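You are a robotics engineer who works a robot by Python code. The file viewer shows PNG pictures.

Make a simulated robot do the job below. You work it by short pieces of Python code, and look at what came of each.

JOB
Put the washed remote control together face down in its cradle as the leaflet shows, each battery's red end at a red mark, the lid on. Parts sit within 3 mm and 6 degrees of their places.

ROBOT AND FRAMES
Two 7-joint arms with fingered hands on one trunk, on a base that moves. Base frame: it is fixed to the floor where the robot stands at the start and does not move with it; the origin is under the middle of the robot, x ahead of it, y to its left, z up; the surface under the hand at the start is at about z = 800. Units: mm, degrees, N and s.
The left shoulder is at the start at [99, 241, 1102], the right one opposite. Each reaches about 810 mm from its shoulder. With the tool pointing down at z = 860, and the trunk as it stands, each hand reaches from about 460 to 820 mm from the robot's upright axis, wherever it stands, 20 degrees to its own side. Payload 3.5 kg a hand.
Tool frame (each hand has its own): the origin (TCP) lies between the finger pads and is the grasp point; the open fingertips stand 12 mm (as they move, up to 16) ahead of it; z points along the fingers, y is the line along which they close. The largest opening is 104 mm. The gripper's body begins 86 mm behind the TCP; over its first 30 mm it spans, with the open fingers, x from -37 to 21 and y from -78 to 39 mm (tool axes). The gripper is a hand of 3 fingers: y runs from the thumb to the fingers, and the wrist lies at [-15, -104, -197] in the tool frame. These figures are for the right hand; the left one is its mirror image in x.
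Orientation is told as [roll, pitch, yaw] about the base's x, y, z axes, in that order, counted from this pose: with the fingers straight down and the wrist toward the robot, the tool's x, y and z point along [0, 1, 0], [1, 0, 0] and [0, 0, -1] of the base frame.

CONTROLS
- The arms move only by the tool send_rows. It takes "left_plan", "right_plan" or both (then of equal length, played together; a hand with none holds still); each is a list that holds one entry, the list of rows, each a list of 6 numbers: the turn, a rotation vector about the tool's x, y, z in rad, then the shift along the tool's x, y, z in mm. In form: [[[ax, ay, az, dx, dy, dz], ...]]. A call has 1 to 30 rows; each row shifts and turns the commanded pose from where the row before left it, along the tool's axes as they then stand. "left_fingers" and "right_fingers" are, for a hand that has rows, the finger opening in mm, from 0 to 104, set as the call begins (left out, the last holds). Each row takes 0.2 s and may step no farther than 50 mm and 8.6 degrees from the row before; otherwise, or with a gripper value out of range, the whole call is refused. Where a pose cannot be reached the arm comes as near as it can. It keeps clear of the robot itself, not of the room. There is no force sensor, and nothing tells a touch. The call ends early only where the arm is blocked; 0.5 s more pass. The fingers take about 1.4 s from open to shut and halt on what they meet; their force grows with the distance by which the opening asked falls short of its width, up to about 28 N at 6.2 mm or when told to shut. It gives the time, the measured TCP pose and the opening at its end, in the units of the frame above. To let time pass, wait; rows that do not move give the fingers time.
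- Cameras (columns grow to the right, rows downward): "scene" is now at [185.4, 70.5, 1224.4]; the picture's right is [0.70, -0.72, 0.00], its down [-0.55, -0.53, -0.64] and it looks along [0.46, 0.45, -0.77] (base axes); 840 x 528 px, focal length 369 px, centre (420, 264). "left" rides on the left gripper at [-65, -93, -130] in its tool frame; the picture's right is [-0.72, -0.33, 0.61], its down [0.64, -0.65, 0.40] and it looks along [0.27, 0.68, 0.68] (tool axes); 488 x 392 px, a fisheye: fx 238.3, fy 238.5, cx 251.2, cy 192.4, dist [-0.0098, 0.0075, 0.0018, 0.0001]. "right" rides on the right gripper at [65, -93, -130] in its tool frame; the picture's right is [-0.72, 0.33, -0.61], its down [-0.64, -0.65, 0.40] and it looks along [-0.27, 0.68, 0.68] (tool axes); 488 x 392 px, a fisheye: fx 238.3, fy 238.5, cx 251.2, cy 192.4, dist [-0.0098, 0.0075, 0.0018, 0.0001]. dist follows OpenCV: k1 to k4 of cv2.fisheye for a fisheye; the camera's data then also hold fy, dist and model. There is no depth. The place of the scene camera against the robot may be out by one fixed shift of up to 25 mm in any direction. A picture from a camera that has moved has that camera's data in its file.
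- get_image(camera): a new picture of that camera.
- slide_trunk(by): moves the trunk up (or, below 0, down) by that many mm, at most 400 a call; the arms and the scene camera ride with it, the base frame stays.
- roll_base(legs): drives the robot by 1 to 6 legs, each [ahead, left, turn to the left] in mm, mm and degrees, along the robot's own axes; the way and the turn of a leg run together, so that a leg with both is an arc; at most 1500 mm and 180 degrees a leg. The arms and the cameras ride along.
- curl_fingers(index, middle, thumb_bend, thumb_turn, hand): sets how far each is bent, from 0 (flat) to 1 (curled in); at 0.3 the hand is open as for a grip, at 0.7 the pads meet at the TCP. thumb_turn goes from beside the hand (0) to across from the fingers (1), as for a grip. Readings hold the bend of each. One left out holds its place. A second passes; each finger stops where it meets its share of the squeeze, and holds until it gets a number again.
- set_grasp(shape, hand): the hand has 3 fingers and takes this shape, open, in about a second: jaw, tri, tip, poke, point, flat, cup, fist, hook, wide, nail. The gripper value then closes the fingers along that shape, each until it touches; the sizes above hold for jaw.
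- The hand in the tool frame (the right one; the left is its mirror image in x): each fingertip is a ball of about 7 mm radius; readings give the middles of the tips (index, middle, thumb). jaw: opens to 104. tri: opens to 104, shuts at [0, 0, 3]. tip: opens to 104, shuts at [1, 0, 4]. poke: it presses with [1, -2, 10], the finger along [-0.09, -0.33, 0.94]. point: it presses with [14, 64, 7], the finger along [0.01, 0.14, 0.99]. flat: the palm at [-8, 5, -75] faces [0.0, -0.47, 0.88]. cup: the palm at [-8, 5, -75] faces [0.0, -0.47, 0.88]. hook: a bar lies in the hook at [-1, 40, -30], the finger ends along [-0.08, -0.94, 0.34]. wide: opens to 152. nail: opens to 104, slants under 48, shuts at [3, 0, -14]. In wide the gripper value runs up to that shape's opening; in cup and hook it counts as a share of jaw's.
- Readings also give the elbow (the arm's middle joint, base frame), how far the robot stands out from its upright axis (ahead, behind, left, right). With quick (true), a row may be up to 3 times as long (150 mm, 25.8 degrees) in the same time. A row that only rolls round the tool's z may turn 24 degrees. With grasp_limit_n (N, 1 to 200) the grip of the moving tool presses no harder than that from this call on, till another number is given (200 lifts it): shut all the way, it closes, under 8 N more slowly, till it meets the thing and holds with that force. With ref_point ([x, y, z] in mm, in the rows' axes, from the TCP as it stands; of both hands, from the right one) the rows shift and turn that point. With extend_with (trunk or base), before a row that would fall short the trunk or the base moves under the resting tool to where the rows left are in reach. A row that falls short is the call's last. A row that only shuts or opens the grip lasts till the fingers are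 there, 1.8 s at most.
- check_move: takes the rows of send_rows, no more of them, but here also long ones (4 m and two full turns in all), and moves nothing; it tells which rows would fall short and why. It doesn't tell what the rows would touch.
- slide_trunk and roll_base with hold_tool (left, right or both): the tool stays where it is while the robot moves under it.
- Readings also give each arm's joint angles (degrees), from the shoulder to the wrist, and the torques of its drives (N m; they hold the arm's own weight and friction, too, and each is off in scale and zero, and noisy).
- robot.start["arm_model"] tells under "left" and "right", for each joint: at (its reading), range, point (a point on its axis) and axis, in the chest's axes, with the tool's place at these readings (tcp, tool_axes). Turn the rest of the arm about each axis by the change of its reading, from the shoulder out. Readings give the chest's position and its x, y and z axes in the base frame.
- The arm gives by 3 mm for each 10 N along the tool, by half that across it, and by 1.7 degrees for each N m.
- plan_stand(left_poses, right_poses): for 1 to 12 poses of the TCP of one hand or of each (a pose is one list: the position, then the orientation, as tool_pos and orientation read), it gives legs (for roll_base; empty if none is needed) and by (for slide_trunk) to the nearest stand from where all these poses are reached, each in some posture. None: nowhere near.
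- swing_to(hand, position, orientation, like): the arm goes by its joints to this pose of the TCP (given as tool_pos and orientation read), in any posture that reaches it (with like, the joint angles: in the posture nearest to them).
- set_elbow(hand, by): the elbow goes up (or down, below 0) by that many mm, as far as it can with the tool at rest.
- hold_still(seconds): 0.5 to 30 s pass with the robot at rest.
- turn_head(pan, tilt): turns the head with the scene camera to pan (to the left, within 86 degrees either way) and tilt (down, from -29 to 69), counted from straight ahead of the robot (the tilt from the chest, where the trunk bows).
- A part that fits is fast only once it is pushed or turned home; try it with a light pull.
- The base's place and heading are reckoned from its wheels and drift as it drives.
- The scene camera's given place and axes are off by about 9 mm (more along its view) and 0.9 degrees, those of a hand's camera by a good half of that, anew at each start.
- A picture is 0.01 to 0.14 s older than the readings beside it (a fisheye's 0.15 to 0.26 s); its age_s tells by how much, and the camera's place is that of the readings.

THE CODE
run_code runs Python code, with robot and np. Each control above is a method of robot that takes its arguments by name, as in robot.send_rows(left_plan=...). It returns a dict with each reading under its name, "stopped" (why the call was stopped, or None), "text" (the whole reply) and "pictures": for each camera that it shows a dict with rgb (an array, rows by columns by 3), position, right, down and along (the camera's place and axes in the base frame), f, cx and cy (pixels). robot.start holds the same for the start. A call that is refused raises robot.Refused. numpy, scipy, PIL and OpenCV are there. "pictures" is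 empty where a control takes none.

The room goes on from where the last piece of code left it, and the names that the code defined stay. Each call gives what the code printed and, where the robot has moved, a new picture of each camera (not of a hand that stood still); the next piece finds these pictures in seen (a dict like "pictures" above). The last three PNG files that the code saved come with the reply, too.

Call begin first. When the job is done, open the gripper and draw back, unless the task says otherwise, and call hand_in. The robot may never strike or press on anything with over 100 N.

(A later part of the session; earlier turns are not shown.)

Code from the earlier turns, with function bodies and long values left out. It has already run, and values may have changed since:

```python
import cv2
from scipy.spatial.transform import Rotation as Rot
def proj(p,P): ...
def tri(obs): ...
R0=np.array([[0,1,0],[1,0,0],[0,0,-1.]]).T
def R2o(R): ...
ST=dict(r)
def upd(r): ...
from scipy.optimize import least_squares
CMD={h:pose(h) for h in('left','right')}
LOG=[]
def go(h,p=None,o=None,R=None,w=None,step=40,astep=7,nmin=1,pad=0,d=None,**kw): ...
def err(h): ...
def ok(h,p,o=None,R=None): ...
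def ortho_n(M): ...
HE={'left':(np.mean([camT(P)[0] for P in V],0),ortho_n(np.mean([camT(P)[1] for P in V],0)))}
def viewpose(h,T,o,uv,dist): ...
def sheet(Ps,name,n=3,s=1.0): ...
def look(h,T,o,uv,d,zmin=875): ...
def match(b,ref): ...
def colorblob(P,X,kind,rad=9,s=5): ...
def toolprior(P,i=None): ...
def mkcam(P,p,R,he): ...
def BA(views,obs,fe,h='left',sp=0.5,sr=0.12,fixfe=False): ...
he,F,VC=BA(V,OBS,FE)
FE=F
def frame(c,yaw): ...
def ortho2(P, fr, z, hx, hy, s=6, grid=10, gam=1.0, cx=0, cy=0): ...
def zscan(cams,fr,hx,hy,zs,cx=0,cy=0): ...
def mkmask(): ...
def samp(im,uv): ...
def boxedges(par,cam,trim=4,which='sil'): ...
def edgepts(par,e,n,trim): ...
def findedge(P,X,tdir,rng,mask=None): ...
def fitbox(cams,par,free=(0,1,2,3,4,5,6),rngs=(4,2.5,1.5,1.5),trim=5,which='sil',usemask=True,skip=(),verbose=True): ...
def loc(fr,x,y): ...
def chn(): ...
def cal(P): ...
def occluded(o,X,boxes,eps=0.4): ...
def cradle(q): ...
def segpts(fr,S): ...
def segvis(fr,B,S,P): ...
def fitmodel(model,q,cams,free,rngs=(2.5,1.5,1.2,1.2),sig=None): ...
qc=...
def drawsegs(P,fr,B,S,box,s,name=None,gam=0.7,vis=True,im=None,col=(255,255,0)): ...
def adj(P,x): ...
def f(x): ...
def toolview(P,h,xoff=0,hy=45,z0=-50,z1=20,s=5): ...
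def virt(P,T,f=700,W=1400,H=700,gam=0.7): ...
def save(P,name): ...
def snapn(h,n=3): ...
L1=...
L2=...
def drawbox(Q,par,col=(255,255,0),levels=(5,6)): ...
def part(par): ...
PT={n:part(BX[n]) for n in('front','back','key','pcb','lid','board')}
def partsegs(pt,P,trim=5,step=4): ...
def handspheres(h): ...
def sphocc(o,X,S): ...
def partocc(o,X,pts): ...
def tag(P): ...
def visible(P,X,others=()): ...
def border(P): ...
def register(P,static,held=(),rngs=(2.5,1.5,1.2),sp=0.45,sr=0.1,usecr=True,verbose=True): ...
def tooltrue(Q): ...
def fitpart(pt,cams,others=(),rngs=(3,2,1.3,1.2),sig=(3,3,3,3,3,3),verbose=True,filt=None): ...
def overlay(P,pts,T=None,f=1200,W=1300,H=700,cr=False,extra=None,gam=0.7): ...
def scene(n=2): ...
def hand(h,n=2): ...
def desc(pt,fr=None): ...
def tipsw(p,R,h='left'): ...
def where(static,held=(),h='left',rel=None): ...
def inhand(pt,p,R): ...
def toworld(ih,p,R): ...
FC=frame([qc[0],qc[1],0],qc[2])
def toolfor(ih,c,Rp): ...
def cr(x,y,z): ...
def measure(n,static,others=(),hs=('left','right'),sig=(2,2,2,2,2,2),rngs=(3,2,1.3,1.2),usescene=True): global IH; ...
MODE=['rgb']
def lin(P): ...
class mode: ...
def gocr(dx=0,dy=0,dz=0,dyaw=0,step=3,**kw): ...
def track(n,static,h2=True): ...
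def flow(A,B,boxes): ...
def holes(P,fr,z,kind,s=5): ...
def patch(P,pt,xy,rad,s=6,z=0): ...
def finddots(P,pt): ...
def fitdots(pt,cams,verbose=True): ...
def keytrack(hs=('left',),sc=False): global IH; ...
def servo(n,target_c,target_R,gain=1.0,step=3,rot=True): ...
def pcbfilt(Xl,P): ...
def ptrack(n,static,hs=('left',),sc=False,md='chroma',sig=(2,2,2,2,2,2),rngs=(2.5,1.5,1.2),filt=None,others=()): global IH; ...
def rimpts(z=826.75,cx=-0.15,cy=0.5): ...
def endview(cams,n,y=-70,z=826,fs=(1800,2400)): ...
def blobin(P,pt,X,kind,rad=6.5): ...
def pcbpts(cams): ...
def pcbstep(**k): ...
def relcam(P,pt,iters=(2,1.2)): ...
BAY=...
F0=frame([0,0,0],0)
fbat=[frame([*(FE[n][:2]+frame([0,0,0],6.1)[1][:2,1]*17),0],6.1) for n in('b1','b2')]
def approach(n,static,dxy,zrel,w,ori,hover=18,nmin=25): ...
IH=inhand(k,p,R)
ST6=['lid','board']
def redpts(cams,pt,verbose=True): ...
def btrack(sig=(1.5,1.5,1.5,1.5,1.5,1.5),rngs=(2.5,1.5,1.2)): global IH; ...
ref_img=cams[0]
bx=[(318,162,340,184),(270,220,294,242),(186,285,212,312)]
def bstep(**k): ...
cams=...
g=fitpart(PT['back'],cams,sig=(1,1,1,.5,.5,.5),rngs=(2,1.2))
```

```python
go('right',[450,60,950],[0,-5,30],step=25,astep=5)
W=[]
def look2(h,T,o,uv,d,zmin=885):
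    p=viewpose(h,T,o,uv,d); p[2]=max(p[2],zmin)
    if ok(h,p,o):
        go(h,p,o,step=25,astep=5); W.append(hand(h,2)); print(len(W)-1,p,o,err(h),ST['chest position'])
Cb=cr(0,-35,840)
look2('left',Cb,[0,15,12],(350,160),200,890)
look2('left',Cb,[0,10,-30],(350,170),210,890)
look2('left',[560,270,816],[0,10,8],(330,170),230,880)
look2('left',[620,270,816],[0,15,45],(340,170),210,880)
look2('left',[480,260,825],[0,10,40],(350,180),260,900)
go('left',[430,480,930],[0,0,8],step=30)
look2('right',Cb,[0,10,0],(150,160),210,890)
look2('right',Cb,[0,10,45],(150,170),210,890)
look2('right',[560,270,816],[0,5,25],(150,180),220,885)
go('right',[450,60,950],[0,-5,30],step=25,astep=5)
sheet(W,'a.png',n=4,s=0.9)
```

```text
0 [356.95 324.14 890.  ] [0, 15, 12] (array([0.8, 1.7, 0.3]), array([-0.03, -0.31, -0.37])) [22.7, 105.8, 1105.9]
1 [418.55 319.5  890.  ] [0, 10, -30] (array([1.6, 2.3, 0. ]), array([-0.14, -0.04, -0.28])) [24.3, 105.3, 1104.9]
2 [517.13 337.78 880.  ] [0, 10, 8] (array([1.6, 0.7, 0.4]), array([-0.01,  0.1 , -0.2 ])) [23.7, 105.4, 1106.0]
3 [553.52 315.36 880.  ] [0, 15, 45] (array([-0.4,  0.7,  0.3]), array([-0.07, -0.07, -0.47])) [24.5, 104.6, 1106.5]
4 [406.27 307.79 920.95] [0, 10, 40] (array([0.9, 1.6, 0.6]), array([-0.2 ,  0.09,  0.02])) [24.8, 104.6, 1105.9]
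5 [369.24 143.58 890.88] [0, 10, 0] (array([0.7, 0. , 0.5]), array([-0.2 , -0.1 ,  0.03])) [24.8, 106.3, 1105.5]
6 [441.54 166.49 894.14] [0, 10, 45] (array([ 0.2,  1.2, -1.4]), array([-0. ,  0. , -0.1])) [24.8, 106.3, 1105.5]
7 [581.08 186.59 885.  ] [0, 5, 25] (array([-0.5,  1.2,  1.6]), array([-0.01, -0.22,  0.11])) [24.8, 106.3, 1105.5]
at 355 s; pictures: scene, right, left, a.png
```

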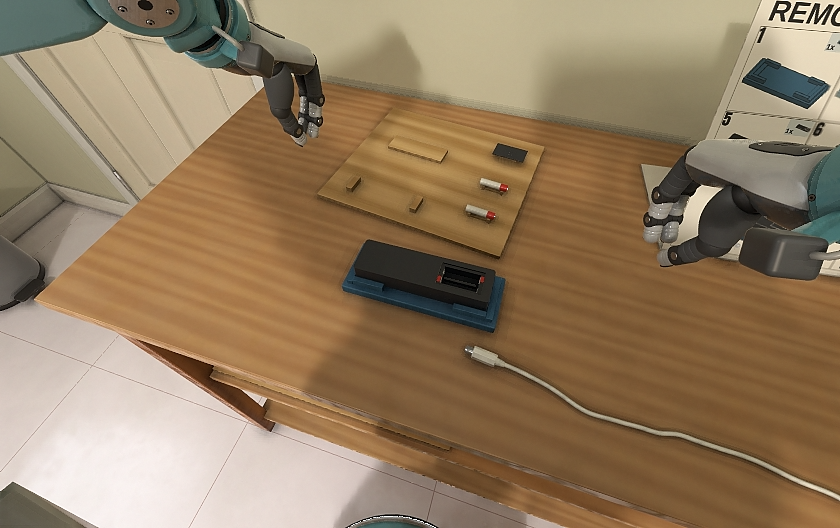

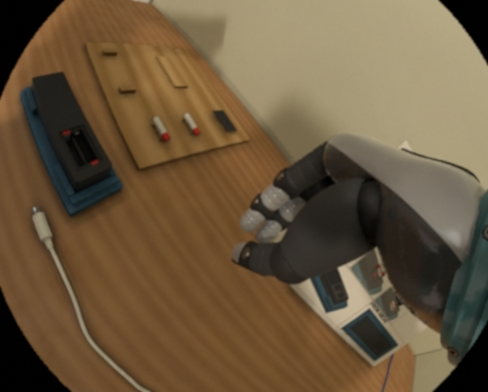

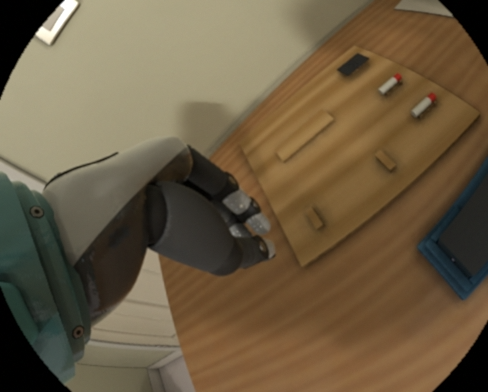

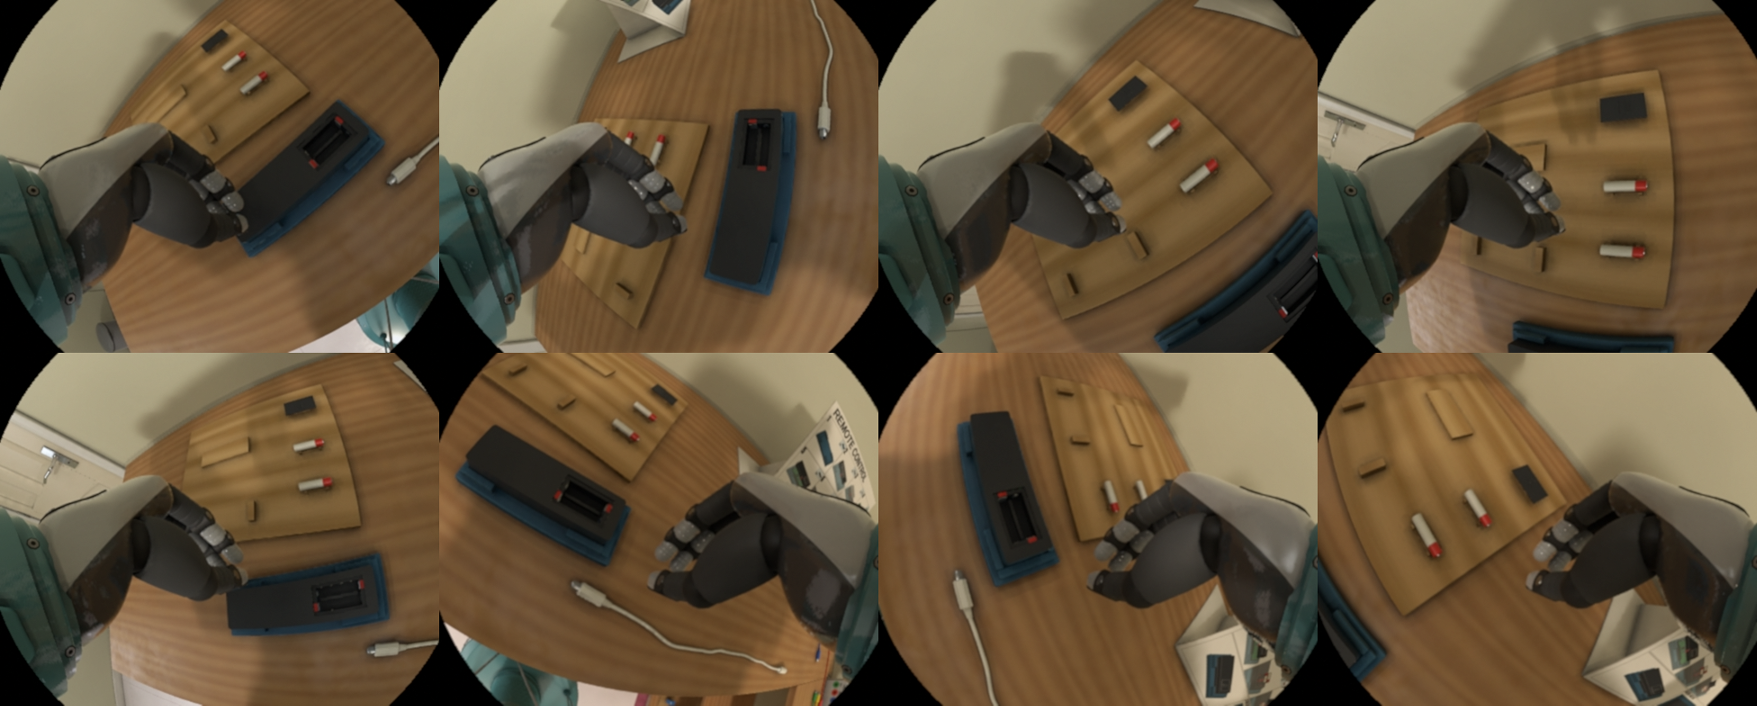

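```python
dl=np.mean([P['meas'][0]-P['cmd'][0] for P in W[:5]],0); rl=np.mean([Rot.from_matrix(P['meas'][1]@P['cmd'][1].T).as_rotvec() for P in W[:5]],0); print(dl,np.degrees(rl))
# print history of offsets
L=[(l[3]-l[1]) for l in LOG if l[0]=='left']; print(np.array([np.median(L[i:i+15],0) for i in range(0,len(L),15)]))
for i,P in enumerate(W):
    if P['h']=='left':
        p,R=tooltrue(P); p=p+dl/3; R=Rot.from_rotvec(rl/3).as_matrix()@R; W[i]=mkcam(P,p,R,HE['left'])
CMD['left']=(CMD['left'][0]+dl,Rot.from_rotvec(rl).as_matrix()@CMD['left'][1])
g=fitpart(PT['back'],[W[i] for i in(0,1,4,5,6)],sig=(2,2,2,1,1,1),rngs=(3,2,1.2)); print('back',desc(g,FC))
redpts([W[i] for i in(0,1,4,5,6)],g)
l=fitpart(PT['lid'],[W[i] for i in(0,2,3,4,7)],sig=(2,2,2,.3,.3,1),rngs=(3,2,1.2)); print('lid',desc(l),desc(PT['lid']))
for n in('b1','b2'):
    ob=[]
    for P in W:
        if visible(P,FE[n][None])[0]:
            Y=colorblob(P,FE[n],'red',rad=13)
            if Y is not None: ob.append((P,*proj(P,Y)))
    print(n,FE[n],tri(ob))
```

```text
[0.9  1.41 0.31] [-0.09 -0.05 -0.26]
[[ 0.6   0.76  0.66]
 [ 0.98 -0.1  -0.5 ]
 [ 1.25 -0.1  -0.5 ]
 [-0.25  0.31 -0.12]
 [-0.35  0.38 -0.9 ]
 [-0.56  0.35 -0.42]
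 [ 0.39  0.32  0.46]
 [ 0.25  0.12  0.43]
 [ 1.4   0.93  0.65]
 [ 0.33  1.03  0.62]
 [ 1.37  1.56  0.15]]
fit [ 0.16 -0.34  0.32  0.78 -0.33  0.49] n [48, 52, 91, 46, 74] med 0.21
back (array([  0.06,   0.16, 841.82]), array([ 0.78, -0.34,  0.49]))
r1 [  7.71 -70.81 840.15] -> centre [  0.17   0.22 842.56] [array([-0.8,  0.1]), array([ 0.4, -0.7]), array([-0.2,  0.1]), array([-0.5,  1.1]), array([ 1. , -0.3])]
r2 [ -7.04 -20.33 840.8 ] -> centre [  0.07   0.52 842.52] [array([-0.9,  0.2]), array([ 0.4, -0.5]), array([0.1, 0.2]), array([-0.2,  1.1]), array([ 1. , -0.4])]
fit [-0.87 -0.12  1.67  0.03  0.25 -0.06] n [58, 64, 64, 64, 64] med 0.17
lid (array([679.37, 278.07, 818.04]), array([0.03, 0.25, 6.19])) (array([680.23, 278.28, 816.37]), array([0.  , 0.  , 6.26]))
b1 [592.05 252.12 818.62] (array([592.17, 252.82, 818.96]), [array([-1., -0.]), array([-0.3, -0.3]), array([-0.4,  0.3]), array([0.2, 0.2]), array([-0., -0.]), array([-0.2,  0.7]), array([-0. ,  0.8])])
b2 [528.03 245.23 818.48] (array([528.13, 245.89, 818.32]), [array([-1.,  0.]), array([-0.1, -0.1]), array([-0.5,  0.6]), array([0.1, 0.1]), array([-0. ,  0.1]), array([-0. ,  0.9]), array([ 0.8, -0.1]), array([-0.,  1.])])
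at 355 s; pictures: none, as the robot has not moved
```

```python
# battery frame: origin at body centre, local y along axis, red end at -y
def cylpts(b,P):
    o=b['R'].T@(np.array(P['position'])-b['c']); r=b['r']; hl=b['L']/2; yb=b['yb']
    d=np.hypot(o[0],o[2]); a0=np.arctan2(o[2],o[0]); da=np.arccos(r/d); X=[];D=[];K=[]
    for s in(1,-1):
        for y in np.linspace(-hl+2,hl-2,18): X.append([r*np.cos(a0+s*da),y,r*np.sin(a0+s*da)]);D.append([0,1,0]);K.append(0)
    for y,side,k in((yb,1,1),(hl,1 if o[1]<hl else -1,2),(-hl,1 if o[1]>-hl else -1,3)):
        for t in np.linspace(-0.9,0.9,7):
            a=a0+t+(0 if side==1 else np.pi)
            if k==3 and abs(t)<0.5: continue
            X.append([r*np.cos(a),y,r*np.sin(a)]);D.append([-np.sin(a),0,np.cos(a)]);K.append(k)
    return np.array(X),np.array(D),np.array(K)
def fitcyl(b,cams,shape=False,rngs=(3,2,1.3,1.2),sig=(2,2,2,3,3),verbose=True,others=()):
    x=np.zeros(8 if shape else 5)
    def mv(x):
        q=dict(b); q['c']=b['c']+b['R']@x[:3]; q['R']=b['R']@Rot.from_rotvec(np.radians([x[3],0,x[4]])).as_matrix()
        if shape: q.update(r=b['r']+x[5],L=b['L']+x[6],yb=b['yb']+x[7])
        return q
    for rng in rngs:
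        q=mv(x);M=[]
        for P in cams:
            Xl,D,K=cylpts(q,P); X=Xl@q['R'].T+q['c']; uv,nv,g=findedge(P,X,D@q['R'].T,rng,border(P)); g&=visible(P,X,others); M.append((P,uv,nv,g))
        def f(x):
            q=mv(x); return np.concatenate([((proj(P,cylpts(q,P)[0]@q['R'].T+q['c'])-uv)*nv).sum(1)[g]/0.3 for P,uv,nv,g in M]+[x[:5]/np.array(sig)])
        s=least_squares(f,x,loss='cauchy'); x=s.x
    if verbose: print('cyl',x,[int(m[3].sum()) for m in M],'med',np.round(np.median(np.abs(s.fun[:-5]))*0.3,2))
    return mv(x)
BT={}
for k,n in enumerate(('b1','b2')):
    b=dict(c=fbat[k][0]+[0,0,818],R=fbat[k][1].copy(),r=5.25,L=43.5,yb=-11.0)
    cs=[VC[i] for i in(12,13,14,2,5,6,20,21,23,24)]
    q=fitcyl(b,cs,shape=True); print(n,desc(q),q['r'],q['L'],q['yb']); BT[n]=q
    q=fitcyl(q,[W[i] for i in(0,2,3,4,5,7)],shape=True); print(n,desc(q),q['r'],q['L'],q['yb'])
ims=[virt(P,BT['b2']['c'],f,800,450,0.7)['rgb'] for P,f in((L1,1300),(L2,1900),(VC[23],2300),(W[7],2600))]
sheet(ims,'a.png',n=2)
print(ok('left',[450,280,900],[0,0,6]))
```

```text
cyl [ 1.07 -0.11 -1.51  2.77  1.36 -0.45 -1.    0.59] [54, 51, 50, 54, 47, 46, 53, 54, 49, 52] med 0.16
b1 (array([591.32, 269.02, 816.49]), array([ 2.77, -0.03,  7.46])) 4.798640490296988 42.50003220505879 -10.410478905215538
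cyl [-0.4   0.28  1.68 -1.32 -0.56 -0.12 -0.05 -0.24] [53, 50, 50, 50, 49, 50] med 0.2
b1 (array([590.9 , 269.17, 818.17]), array([ 1.45, -0.01,  6.9 ])) 4.679173024730388 42.45216698804979 -10.647027211908306
cyl [ 0.68 -0.04 -1.84  1.62  0.17 -0.26 -0.88  0.44] [53, 51, 53, 51, 47, 54, 50, 54, 54, 54] med 0.17
b2 (array([526.91, 262.17, 816.16]), array([ 1.62, -0.  ,  6.27])) 4.994598603656258 42.62167730665681 -10.559666710135454
cyl [-0.14  0.11  1.94 -1.35 -0.22 -0.14 -0.04 -0.19] [53, 50, 52, 51, 49, 54] med 0.26
b2 (array([526.76, 262.2 , 818.1 ]), array([0.27, 0.  , 6.05])) 4.858530606234124 42.5856417714047 -10.75341743961987
True
at 355 s; pictures: scene, a.png
```

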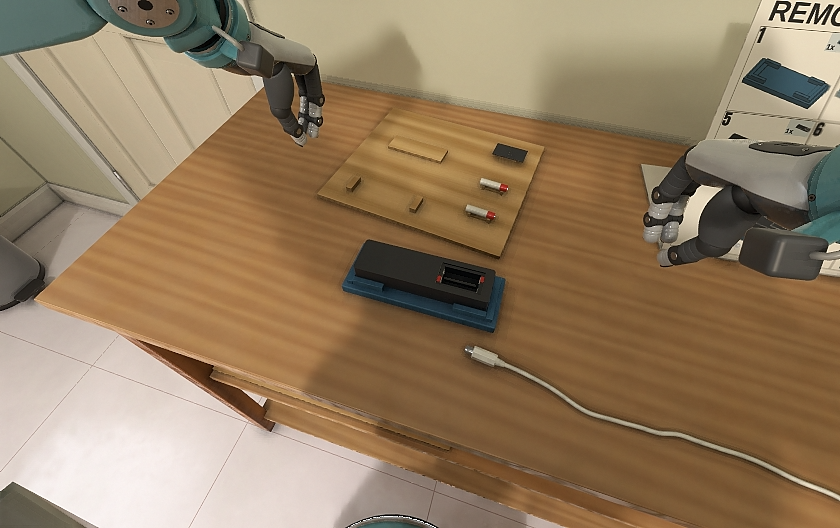

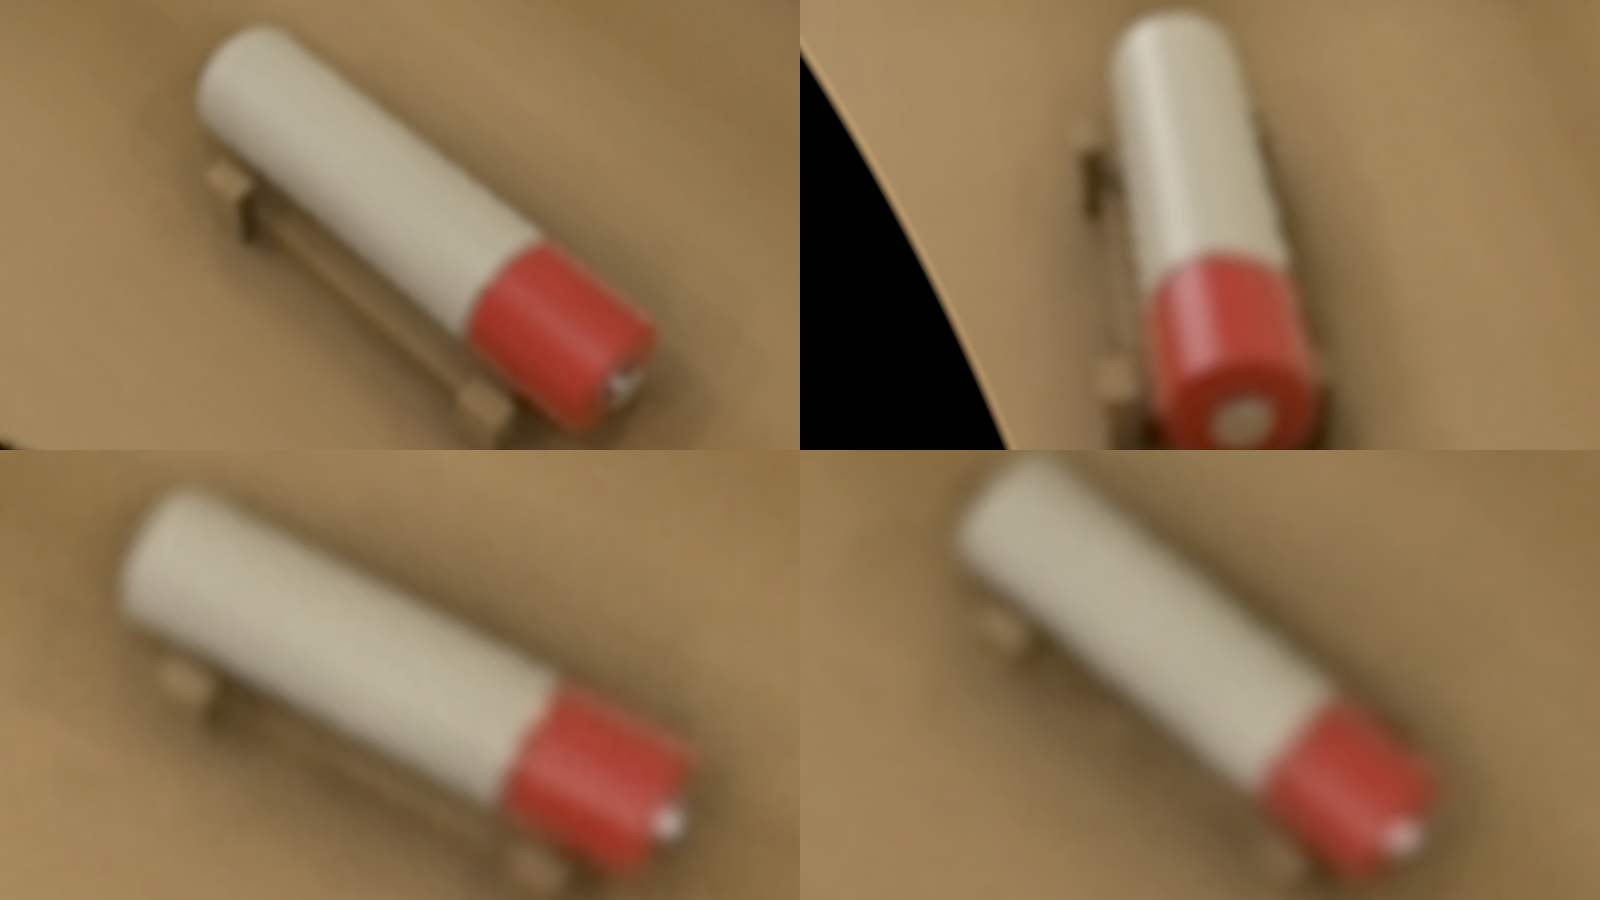

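```python
def lin(P):
    key='lin'+MODE[0]
    if key not in P:
        a=cv2.GaussianBlur(P['rgb'].astype(np.float32),(0,0),0.6)
        if MODE[0]=='chroma': a=(a-a.mean(2,keepdims=True))*1.6
        if MODE[0]=='red': r_=a[...,0]-(a[...,1]+a[...,2])/2; a=np.stack([r_,0*r_,0*r_],-1)
        P[key]=a
    return P[key]
def marks(q):
    cx,cy,yaw,z,x0,x1,y0,y1=q; S=[]
    for s in(1,-1):
        S+=[((s*(x0+1.5),-s*y0,z),(s*(x1-1.5),-s*y0,z),5,('any',1,s)),((s*x0,-s*(y0+1.2),z),(s*x0,-s*(y1-2),z),2,('any',0,s)),((s*x1,-s*(y0+1.2),z),(s*x1,-s*(y1-2),z),2,('any',0,s))]
        S+=[((s*(x0+1.5),-s*y1,z),(s*(x1-1.5),-s*y1,z),5,('in',1,-s))]
    return frame([cx,cy,0],yaw),[],S
BAYn=[{k:v for k,v in Q.items() if k!='h'} for Q in BAY]
with mode('red'): qm=fitmodel(marks,[-0.2,-46,0,-1.5,2.4,11.6,22.8,27.5],[BAYn[i] for i in(0,1,3,4,5,6)],range(8),rngs=(2,1.5,1.2))
def bayedges(q):
    cx,cy,yaw,z,hx,hy,zd,hd,rx,ry=q; S=[]
    for s in(1,-1):
        S+=[((s*hx,-17,z),(s*hx,17,z),12,('any',0,s)),((s*hd,-15,zd),(s*hd,15,zd),10,('any',0,s))]
        S+=[((-s*2,-s*hy,z),(-s*3.2,-s*hy,z),2,('any',1,s)),((-s*10.5,-s*hy,z),(-s*11.2,-s*hy,z),2,('any',1,s))]
    return frame([cx,cy,0],yaw),[],S
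qe=fitmodel(bayedges,[-0.2,-46,0,-1.5,12.2,22.6,-8.2,1.8,0,0],[BAYn[i] for i in(0,1,3,4,5)],[0,2,3,4,5,6,7],rngs=(1.5,1.2))
ims=[ortho2(BAYn[0],F0,z,16,9,36,gam=0.5,cy=cy,grid=1) for z in(qm[3],) for cy in(-24,-68)]
sheet(ims,'a.png',n=2)
```

```text
[ -0.11 -46.13  -0.06  -1.83   2.84  11.31  23.07  27.37] 134 0.16
[ -0.13 -46.    -0.    -1.8   12.48  22.75  -8.05   1.69   0.     0.  ] 257 0.14
at 355 s; pictures: a.png
```

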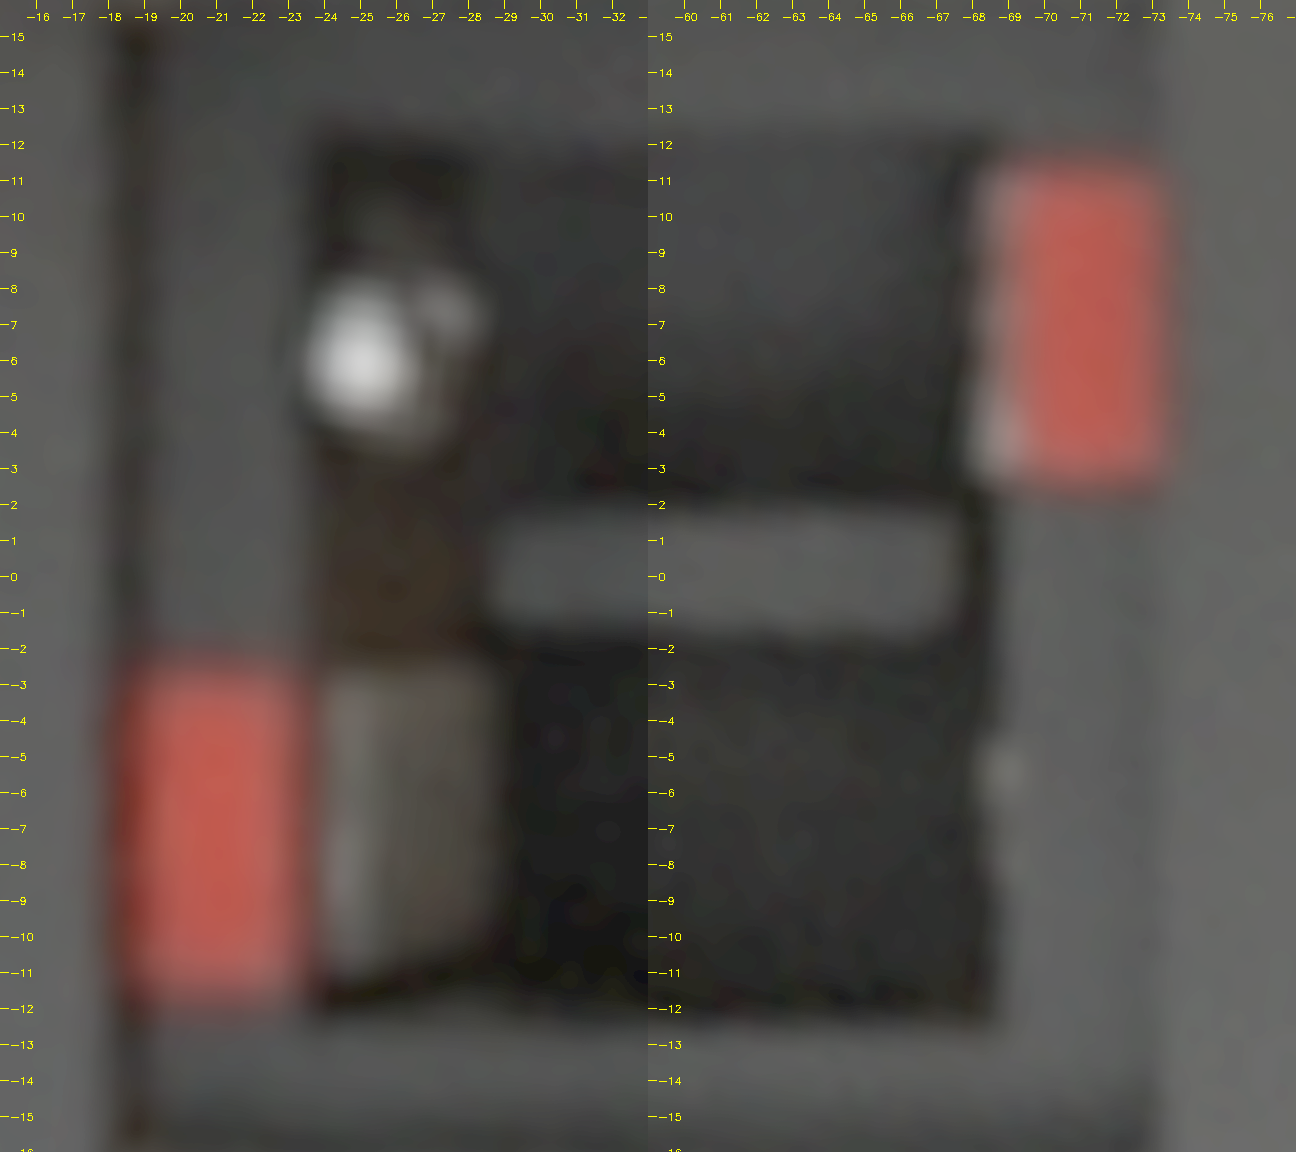

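```python
PT['back']=dict(PT['back'],c=cr(0,0.5,841.4),R=FC[1].copy())
BF=(PT['back']['c']+FC[1]@[-0.1,-46.1,0],FC[1].copy())
def bay(x,y,z): return BF[0]+BF[1]@[x,y,z]
for n in BT: BT[n].update(r=5.0,L=42.7,yb=-10.65,R=frame([0,0,0],6.2)[1]); BT[n]['c'][2]=816.3
def batbox(b): return dict(c=b['c']+[0,0,5],R=b['R'],W=9,L=44,H=10)
def regx(P,use,occ=(),sp=1.5,sr=0.2,rngs=(3,2,1.3,1.2),verbose=True):
    x=np.zeros(6);Q=P
    for rng in rngs:
        G=[]
        def add(X,D,md,wt,ex=()):
            if len(X)==0: return
            v=visible(Q,X,list(occ)+list(ex))&((X-Q['position'])@np.array(Q['along'])>20); X=X[v];D=D[v]
            if len(X)==0: return
            with mode(md): uv,nv,g=findedge(Q,X,D,rng,border(Q))
            G.append((X[g],uv[g],nv[g],wt))
        if 'marks' in use:
            _,_,S_=marks([0,0,0,*qm[3:]]); Xl,X,D=segpts(BF,S_); v=segvis(BF,[],S_,Q); add(X[v],D[v],'red',0.15)
        if 'bay' in use:
            _,_,S_=bayedges([0,0,0,*qe[3:]]); Xl,X,D=segpts(BF,S_); v=(np.abs(Xl[:,0])>12); add(X[v],D[v],'rgb',0.6)
        if 'shell' in use:
            pt=PT['back']; X,D=partsegs(pt,Q); v=X[:,2]==0; add(X[v]@pt['R'].T+pt['c'],D[v]@pt['R'].T,'rgb',0.35)
        if 'cradle' in use:
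            fr,B,S_=cradle(qc); _,X,D=segpts(fr,S_); v=segvis(fr,B,S_,Q)&(X[:,2]>805); add(X[v],D[v],'rgb',1.0,[PT['back'],PT['front']])
        for n in('lid','board'):
            if n in use:
                pt=PT[n]; X,D=partsegs(pt,Q,step=10 if n=='board' else 3); add(X@pt['R'].T+pt['c'],D@pt['R'].T,'rgb',1.0 if n=='board' else 0.4,[PT['back']])
        for n in('b1','b2'):
            if n in use:
                b=BT[n]; X,D,K=cylpts(b,Q); add(X@b['R'].T+b['c'],D@b['R'].T,'rgb',0.4)
        f=lambda x: np.concatenate([((proj(adj(P,x),X)-uv)*nv).sum(1)/wt for X,uv,nv,wt in G]+[x[:3]/sp,x[3:]/sr])
        s=least_squares(f,x,loss='cauchy',f_scale=1.5); x=s.x; Q=adj(P,x)
    if verbose: print('regx',P.get('h','scene'),x,[len(g[0]) for g in G],'med',np.round(np.median(np.abs(s.fun[:-6])),2))
    return Q
for P in W: regx(P,('marks','bay','shell','cradle','lid','board','b1','b2'))
def batapproach(n,others):
    b=BT[n]; gp=b['c']+b['R']@[0.3,-2.7,0]; ori=[0,-1.0,6.2]
    go('left',[gp[0],gp[1],885],ori,w=24,step=25,astep=5); go('left',[gp[0],gp[1],842],step=12)
    for z in(829,gp[2]+2+3.65,None):
        P=regx(hand('left'),('lid','board',n)+others); p,R=tooltrue(P); off=p-CMD['left'][0]
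        q=fitcyl(b,[P],sig=(1,1,.3,.3,1)); print('off',off,'tcp rel battery',q['R'].T@(p-q['c']),R2o(R))
        if np.linalg.norm(q['c']-b['c'])>1.5: raise RuntimeError('battery moved')
        if z: go('left',np.array([gp[0],gp[1],z])-off,step=4)
    return P,p,R,q
P,p,R,q=batapproach('b2',('b1',))
def drawcyl(P,b,f,W_=900,H_=650,gam=0.6,T=None,extra=None):
    Q=virt(P,b['c'] if T is None else T,f,W_,H_,gam); X=cylpts(b,P)[0]@b['R'].T+b['c']
    for u,v in zip(proj(Q,X),visible(P,X)): cv2.circle(Q['rgb'],(int(round(u[0])),int(round(u[1]))),2,(255,255,0) if v else (0,0,255),-1)
    if extra is not None:
        for u in proj(Q,np.array(extra)): cv2.circle(Q['rgb'],(int(round(u[0])),int(round(u[1]))),1,(0,255,0),-1)
    return Q['rgb']
save(drawcyl(P,q,2000),'a.png')
```

```text
regx left [-0.43  0.19 -0.28  0.13 -0.04 -0.04] [23, 24, 40, 25, 52, 57, 48, 50] med 0.34
regx left [-0.67 -0.47  0.2   0.09 -0.04 -0.19] [23, 24, 29, 70, 55, 20, 44] med 0.42
regx left [ 0.24 -0.1  -0.37  0.    0.11  0.07] [4, 9, 0, 39, 54, 82, 50, 50] med 0.22
regx left [ 0.15 -0.06 -0.51 -0.   -0.   -0.05] [0, 0, 2, 31, 54, 81, 50, 52] med 0.25
regx left [-1.16 -0.25 -1.5   0.07 -0.2  -0.04] [23, 24, 89, 50, 54, 79, 50, 50] med 0.4
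regx right [-1.05 -0.83 -2.11  0.18 -0.08 -0.11] [18, 24, 61, 45, 52, 64, 49, 50] med 0.41
regx right [-0.29  0.01 -0.46 -0.03 -0.14 -0.01] [23, 24, 53, 33, 54, 38, 50] med 0.53
regx right [ 0.03 -0.34  0.   -0.16  0.13  0.11] [0, 0, 0, 14, 54, 86, 50, 54] med 0.24
regx left [ 0.52  0.97  0.28 -0.21  0.19  0.01] [31, 67, 23, 29] med 0.18
cyl [-0.04  0.1  -0.07  0.01 -0.01] [29] med 0.19
off [ 1.02 -0.03 -1.08] tcp rel battery [ 1.35 -2.94 24.69] [-0.23 -0.66  6.32]
regx left [ 0.24  0.81  0.49 -0.25  0.25  0.05] [28, 66, 23, 33] med 0.21
cyl [-0.01  0.09 -0.08  0.03  0.05] [32] med 0.18
off [ 0.56  0.23 -1.02] tcp rel battery [-0.13 -2.47 12.84] [-0.27 -0.63  6.32]
regx left [ 0.04  0.02  0.31 -0.19  0.26  0.03] [32, 65, 20, 35] med 0.21
cyl [ 0.    0.05 -0.03  0.06  0.01] [34] med 0.14
off [ 0.37 -0.3  -1.1 ] tcp rel battery [ 0.05 -3.25  5.6 ] [-0.23 -0.62  6.29]
at 362 s; pictures: scene, left, a.png
```

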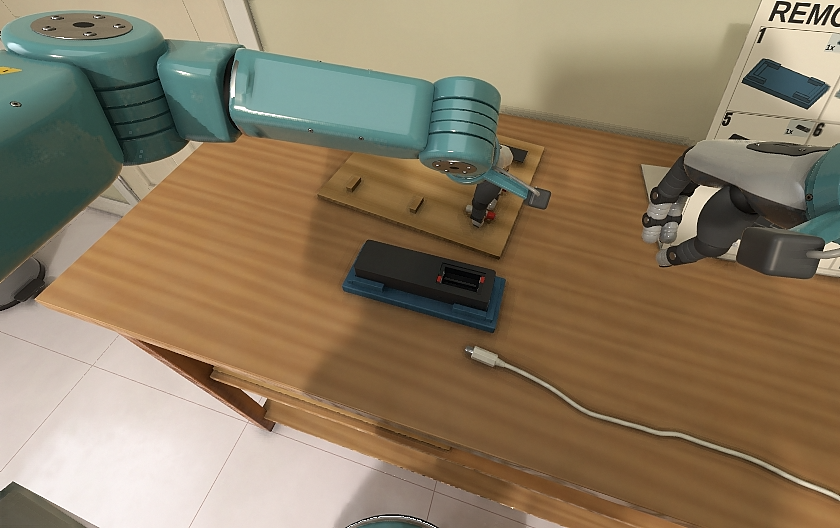

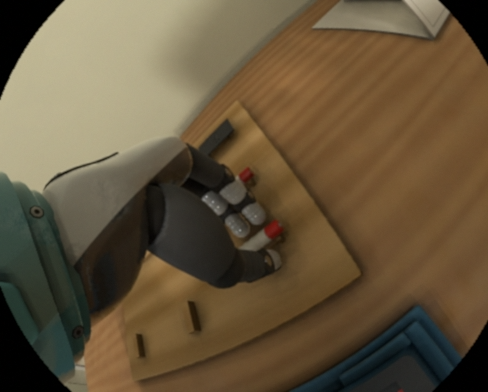

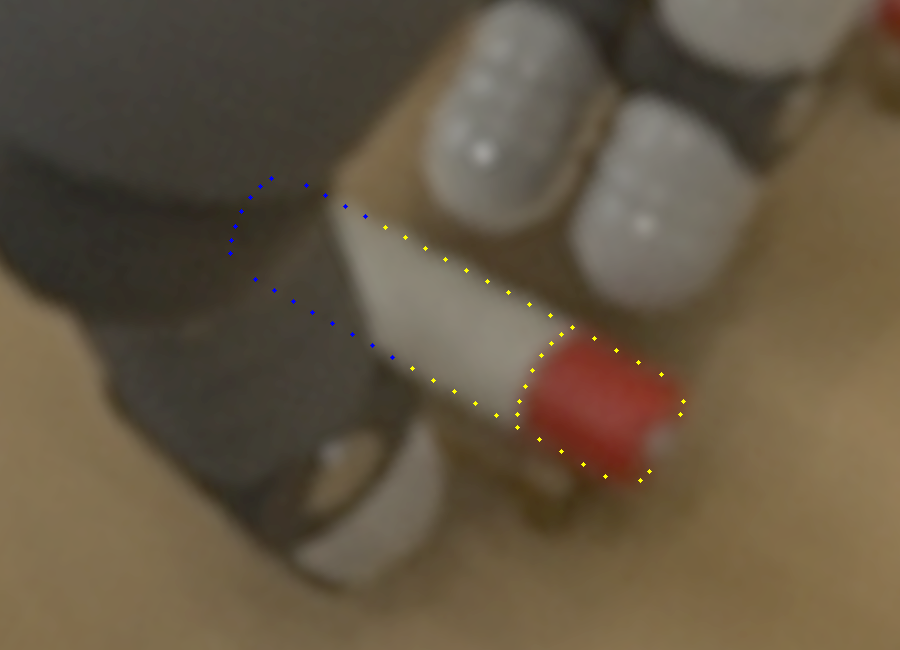

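```python
go('left',d=[0.1,0.4,0]); go('left',w=0,grasp_limit_n=4); print(ST['left_width'],ST['left_fingertips'])
IH=inhand(q,p+[0.1,0.4,0],R)
def batboard(n,others):
    global IH
    P=regx(hand('left'),('lid','board')+others,sp=0.7,sr=0.15); p,R=tooltrue(P)
    BT[n]=fitcyl(toworld(IH,p,R),[P],sig=(1,1,.7,2,2)); IH=inhand(BT[n],p,R)
    print('off',p-CMD['left'][0],desc(BT[n]),'ih',IH['c'],Rot.from_matrix(R0@IH['R']).as_euler('xyz',degrees=True),ST['left_width']); return P
P1=batboard('b2',('b1',))
go('left',d=[0,0,6],step=2); P2=batboard('b2',('b1',))
upd(robot.hold_still(seconds=2)); P3=batboard('b2',('b1',))
sheet([drawcyl(P,toworld(IH,*tooltrue(P)),2000) for P in(P1,P3)],'a.png',n=2)
```

```text
4.8 [[-5.3, 10.8, 4.5], [11.3, 11.4, 3.7], [0.0, -11.9, 3.8]]
regx left [-0.52 -0.04 -0.11 -0.19  0.16  0.  ] [38, 66, 23] med 0.18
cyl [ 0.72  0.59  0.18  0.5  -0.51] [13] med 0.21
off [-0.23 -0.67 -1.  ] (array([526.97, 262.52, 816.55]), array([ 0.59, -0.09,  5.66])) ih [3.49 0.47 5.41] [ 0.78  0.62 -0.59] 4.4
regx left [ 0.13  0.52 -0.2  -0.1   0.1  -0.02] [44, 66, 23] med 0.24
cyl [ 0.48 -0.01  0.02 -0.05  0.43] [9] med 0.16
off [ 0.63  0.32 -1.71] (array([528.3 , 263.56, 821.88]), array([ 0.62, -0.13,  6.16])) ih [3.47 0.95 5.39] [ 0.73  0.61 -0.16] 4.4
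regx left [ 0.02  0.44 -0.13 -0.1   0.12 -0.04] [41, 66, 23] med 0.2
cyl [-0.24 -0.08 -0.18  0.18 -0.18] [9] med 0.16
off [ 0.48  0.18 -1.73] (array([527.92, 263.32, 821.67]), array([ 0.81, -0.1 ,  5.94])) ih [3.4  0.71 5.57] [ 0.91  0.62 -0.34] 5.1
at 368 s; pictures: scene, left, a.png
```

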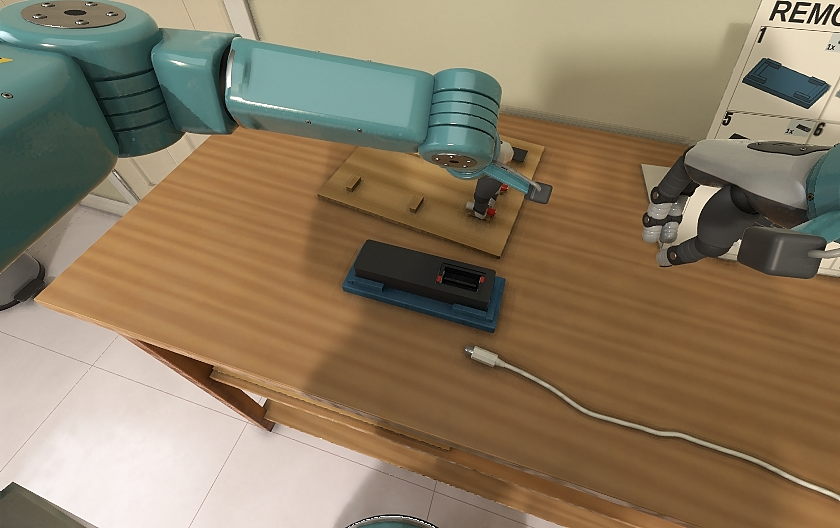

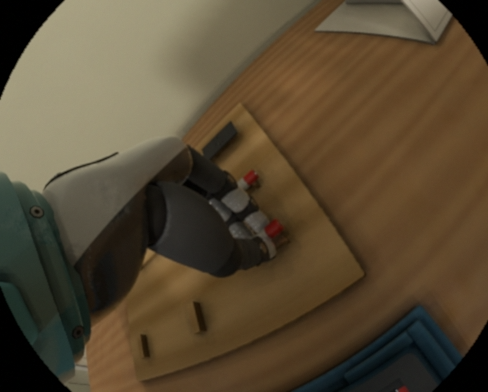

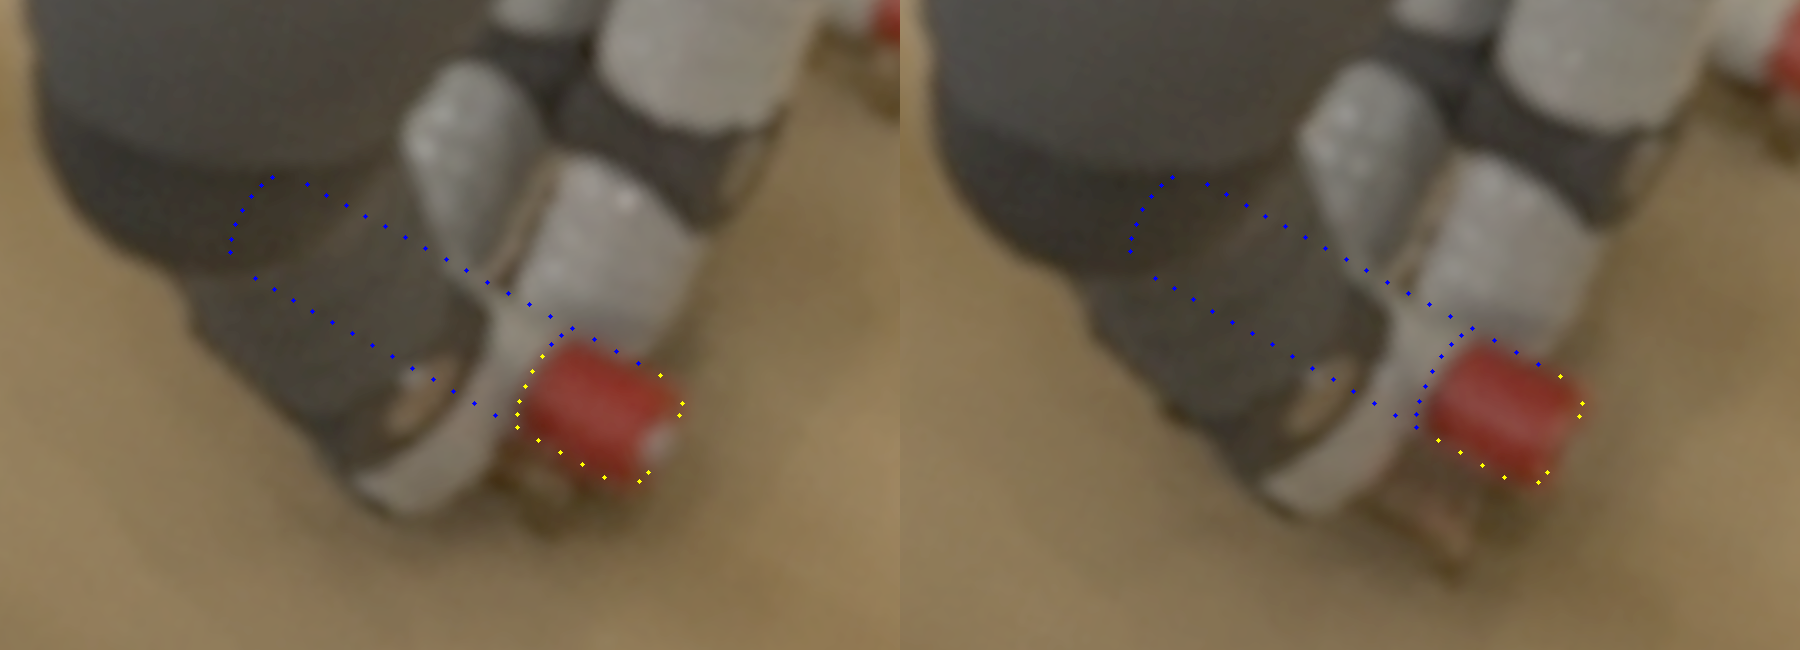

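```python
go('left',d=[0,0,65],step=10)
tp,tR=toolfor(IH,bay(7.1,0.3,35),FC[1])
if ok('left',tp,R=tR): go('left',tp,R=tR,step=15,astep=3)
if ok('right',[505,130,880],[0,-15,57]): go('right',[505,130,880],[0,-15,57],step=20,astep=4)
go('left',d=[0,0,-17],step=5)
def descb(b): return np.round(BF[1].T@(b['c']-BF[0]),2),np.round([np.degrees(np.arcsin((BF[1].T@b['R'])[2,1])),np.degrees(np.arctan2(-(BF[1].T@b['R'])[0,1],(BF[1].T@b['R'])[1,1]))],2)
def markpts(): return segpts(BF,marks([0,0,0,*qm[3:]])[2])[1]
def battrack(n,hs=('left','right'),use=('marks','bay','shell','cradle','board'),occ=(),sig=(1,1,1,2,2),rngs=(3,2,1.3,1.2),fs=(2200,3000)):
    global IH
    b=toworld(IH,*CMD['left'])
    cams=[regx(hand(h,3) if h!='scene' else scene(3),use,occ=[batbox(b)]+list(occ),sp=1.5 if h!='scene' else 3,sr=0.2 if h!='scene' else 0.4) for h in hs]; p,R=tooltrue(cams[0])
    for P in cams: P['sph']=P['sph']-[0,0,0,1.6]
    BT[n]=fitcyl(toworld(IH,p,R),cams,sig=sig,rngs=rngs); IH=inhand(BT[n],p,R)
    print('off',p-CMD['left'][0],'battery in bay frame',descb(BT[n]),'ih',IH['c'],Rot.from_matrix(R0@IH['R']).as_euler('xyz',degrees=True),ST['left_width'])
    sheet([drawcyl(P,BT[n],f,T=bay(0,0,5),extra=markpts()) for P,f in zip(cams,fs)],'a.png',n=2)
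    return cams
cams=battrack('b2',fs=(1700,2400))
```

```text
regx left [ 0.33 -0.52 -1.42  0.33  0.08 -0.24] [23, 11, 30, 41, 38] med 0.27
regx right [-0.3  -0.08 -3.91  0.36 -0.08 -0.18] [13, 14, 18, 23, 34] med 0.4
cyl [-0.52 -0.64 -0.75  1.52  2.97] [18, 20] med 0.18
off [ 1.53 -0.04 -2.1 ] battery in bay frame (array([ 8.07, -0.66, 15.18]), array([2.06, 2.78])) ih [2.78 0.18 6.32] [2.45 0.53 2.63] 5.6
at 376 s; pictures: scene, right, left, a.png
```

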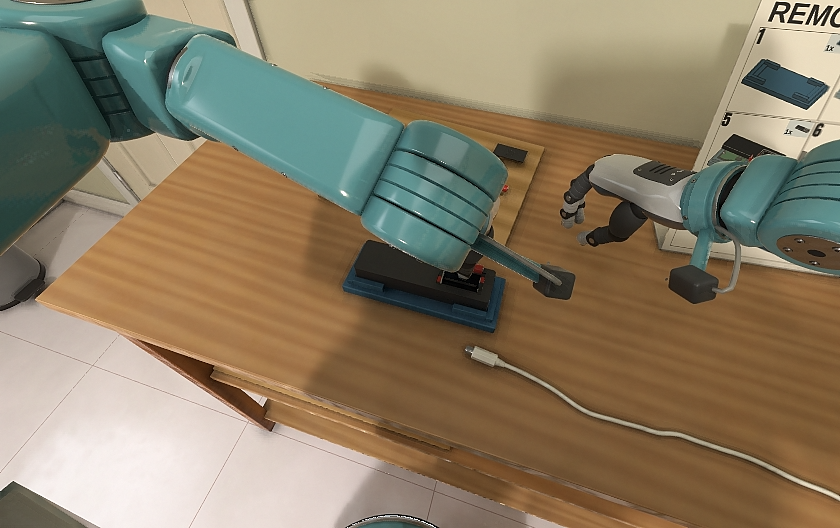

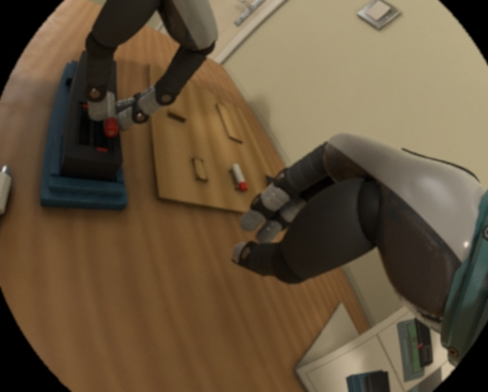

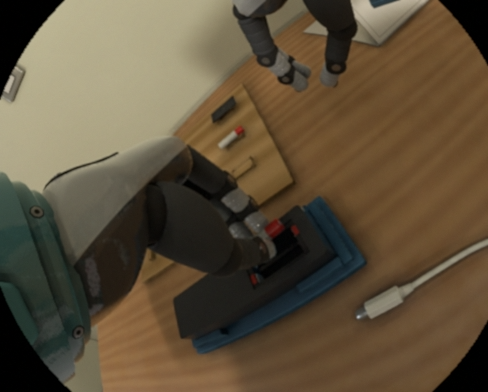

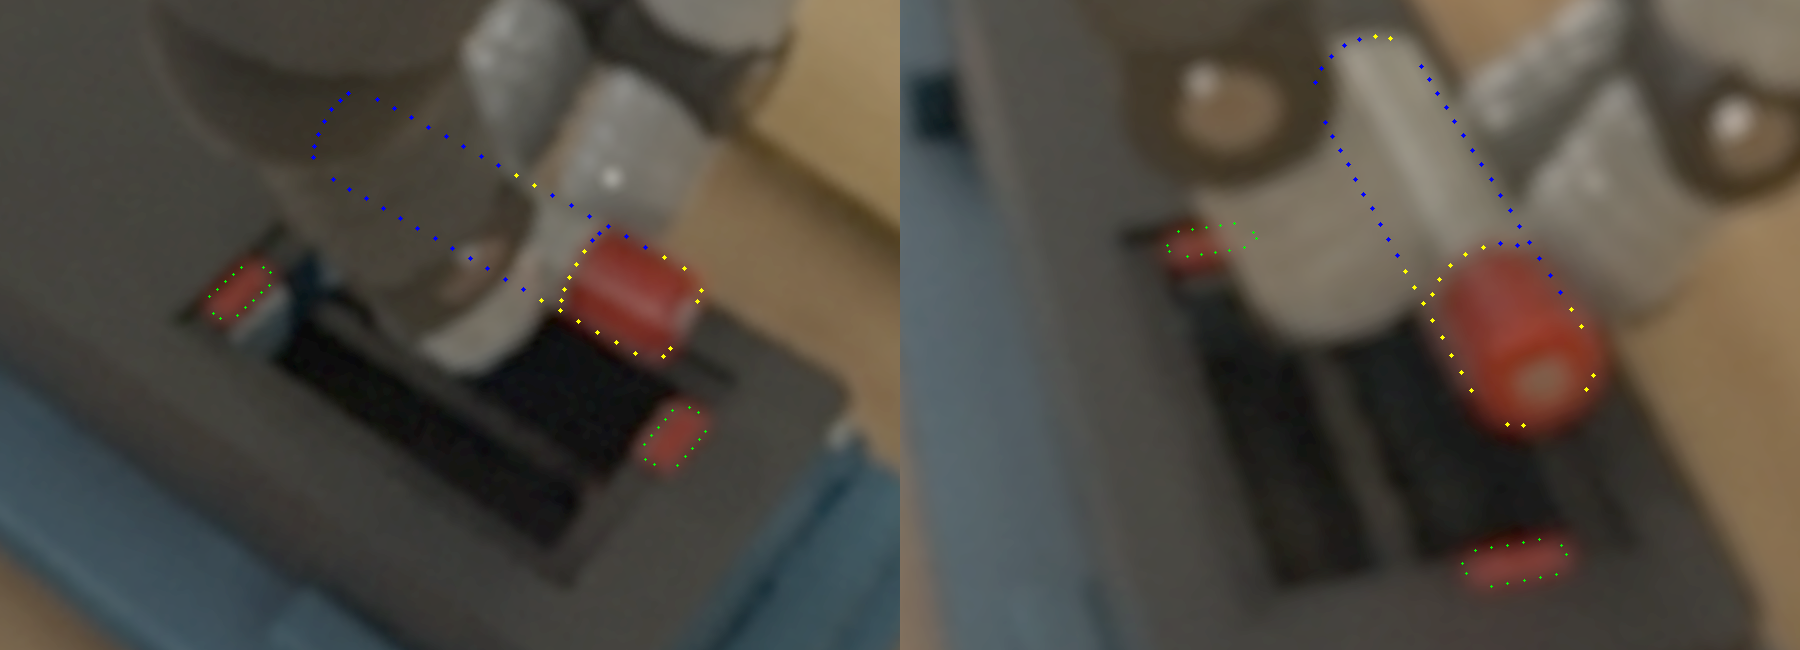

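```python
def bservo(n,x,y,z,flip=False,gain=1.0,rg=1.0,step=3,tilt=0):
    b=BT[n]; p0,Rc=CMD['left']; ax=b['R'][:,1]; tgt=BF[1]@(np.array([0,np.cos(np.radians(tilt)),np.sin(np.radians(tilt))])*(-1 if flip else 1))
    dR=Rot.from_rotvec(rg*np.cross(ax,tgt)).as_matrix(); d=BF[1].T@(bay(x,y,z)-b['c']); d[:2]*=gain; lever=Rc@IH['c']
    go('left',p0+BF[1]@d+lever-dR@lever,R=dR@Rc,step=step)
def battrack(n,hs=('left','right'),use=('marks','bay','shell','cradle','board'),occ=(),sig=(1,1,1,2,2),rngs=(3,2,1.3,1.2),fs=(1900,2700,6000),shr=2.5):
    global IH
    b=toworld(IH,*CMD['left'])
    cams=[regx(hand(h,3) if h!='scene' else scene(3),use,occ=[batbox(b)]+list(occ),sp=1.5 if h!='scene' else 3,sr=0.2 if h!='scene' else 0.4) for h in hs]; p,R=tooltrue(cams[0])
    for P in cams: P['sph']=P['sph']-[0,0,0,shr]
    BT[n]=fitcyl(toworld(IH,p,R),cams,sig=sig,rngs=rngs); IH=inhand(BT[n],p,R)
    print('off',p-CMD['left'][0],'battery in bay frame',descb(BT[n]),'ih',IH['c'],Rot.from_matrix(R0@IH['R']).as_euler('xyz',degrees=True),ST['left_width'])
    sheet([drawcyl(P,BT[n],f,T=bay(0,0,3),extra=markpts()) for P,f in zip(cams,fs)],'a.png',n=2)
    return cams
bservo('b2',7.1,0.3,9.5,rg=0.85)
cams=battrack('b2',('left','right','scene'))
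```

```text
regx left [-0.61  0.39 -1.54  0.21  0.06 -0.31] [22, 10, 31, 35, 33] med 0.21
regx right [-0.18  0.11 -4.48  0.47 -0.06 -0.21] [9, 10, 23, 25, 34] med 0.31
regx scene [-1.59 -1.05 -5.86  0.08 -0.46 -0.04] [12, 12, 17, 50, 59] med 0.26
cyl [ 0.53 -0.25 -0.22 -0.07 -0.47] [20, 23, 15] med 0.22
off [ 0.84  0.5  -1.89] battery in bay frame (array([7.1 , 0.7 , 9.47]), array([ 0.02, -0.14])) ih [2.55 0.73 6.56] [2.38 0.55 2.16] 5.6
at 378 s; pictures: scene, left, a.png
```

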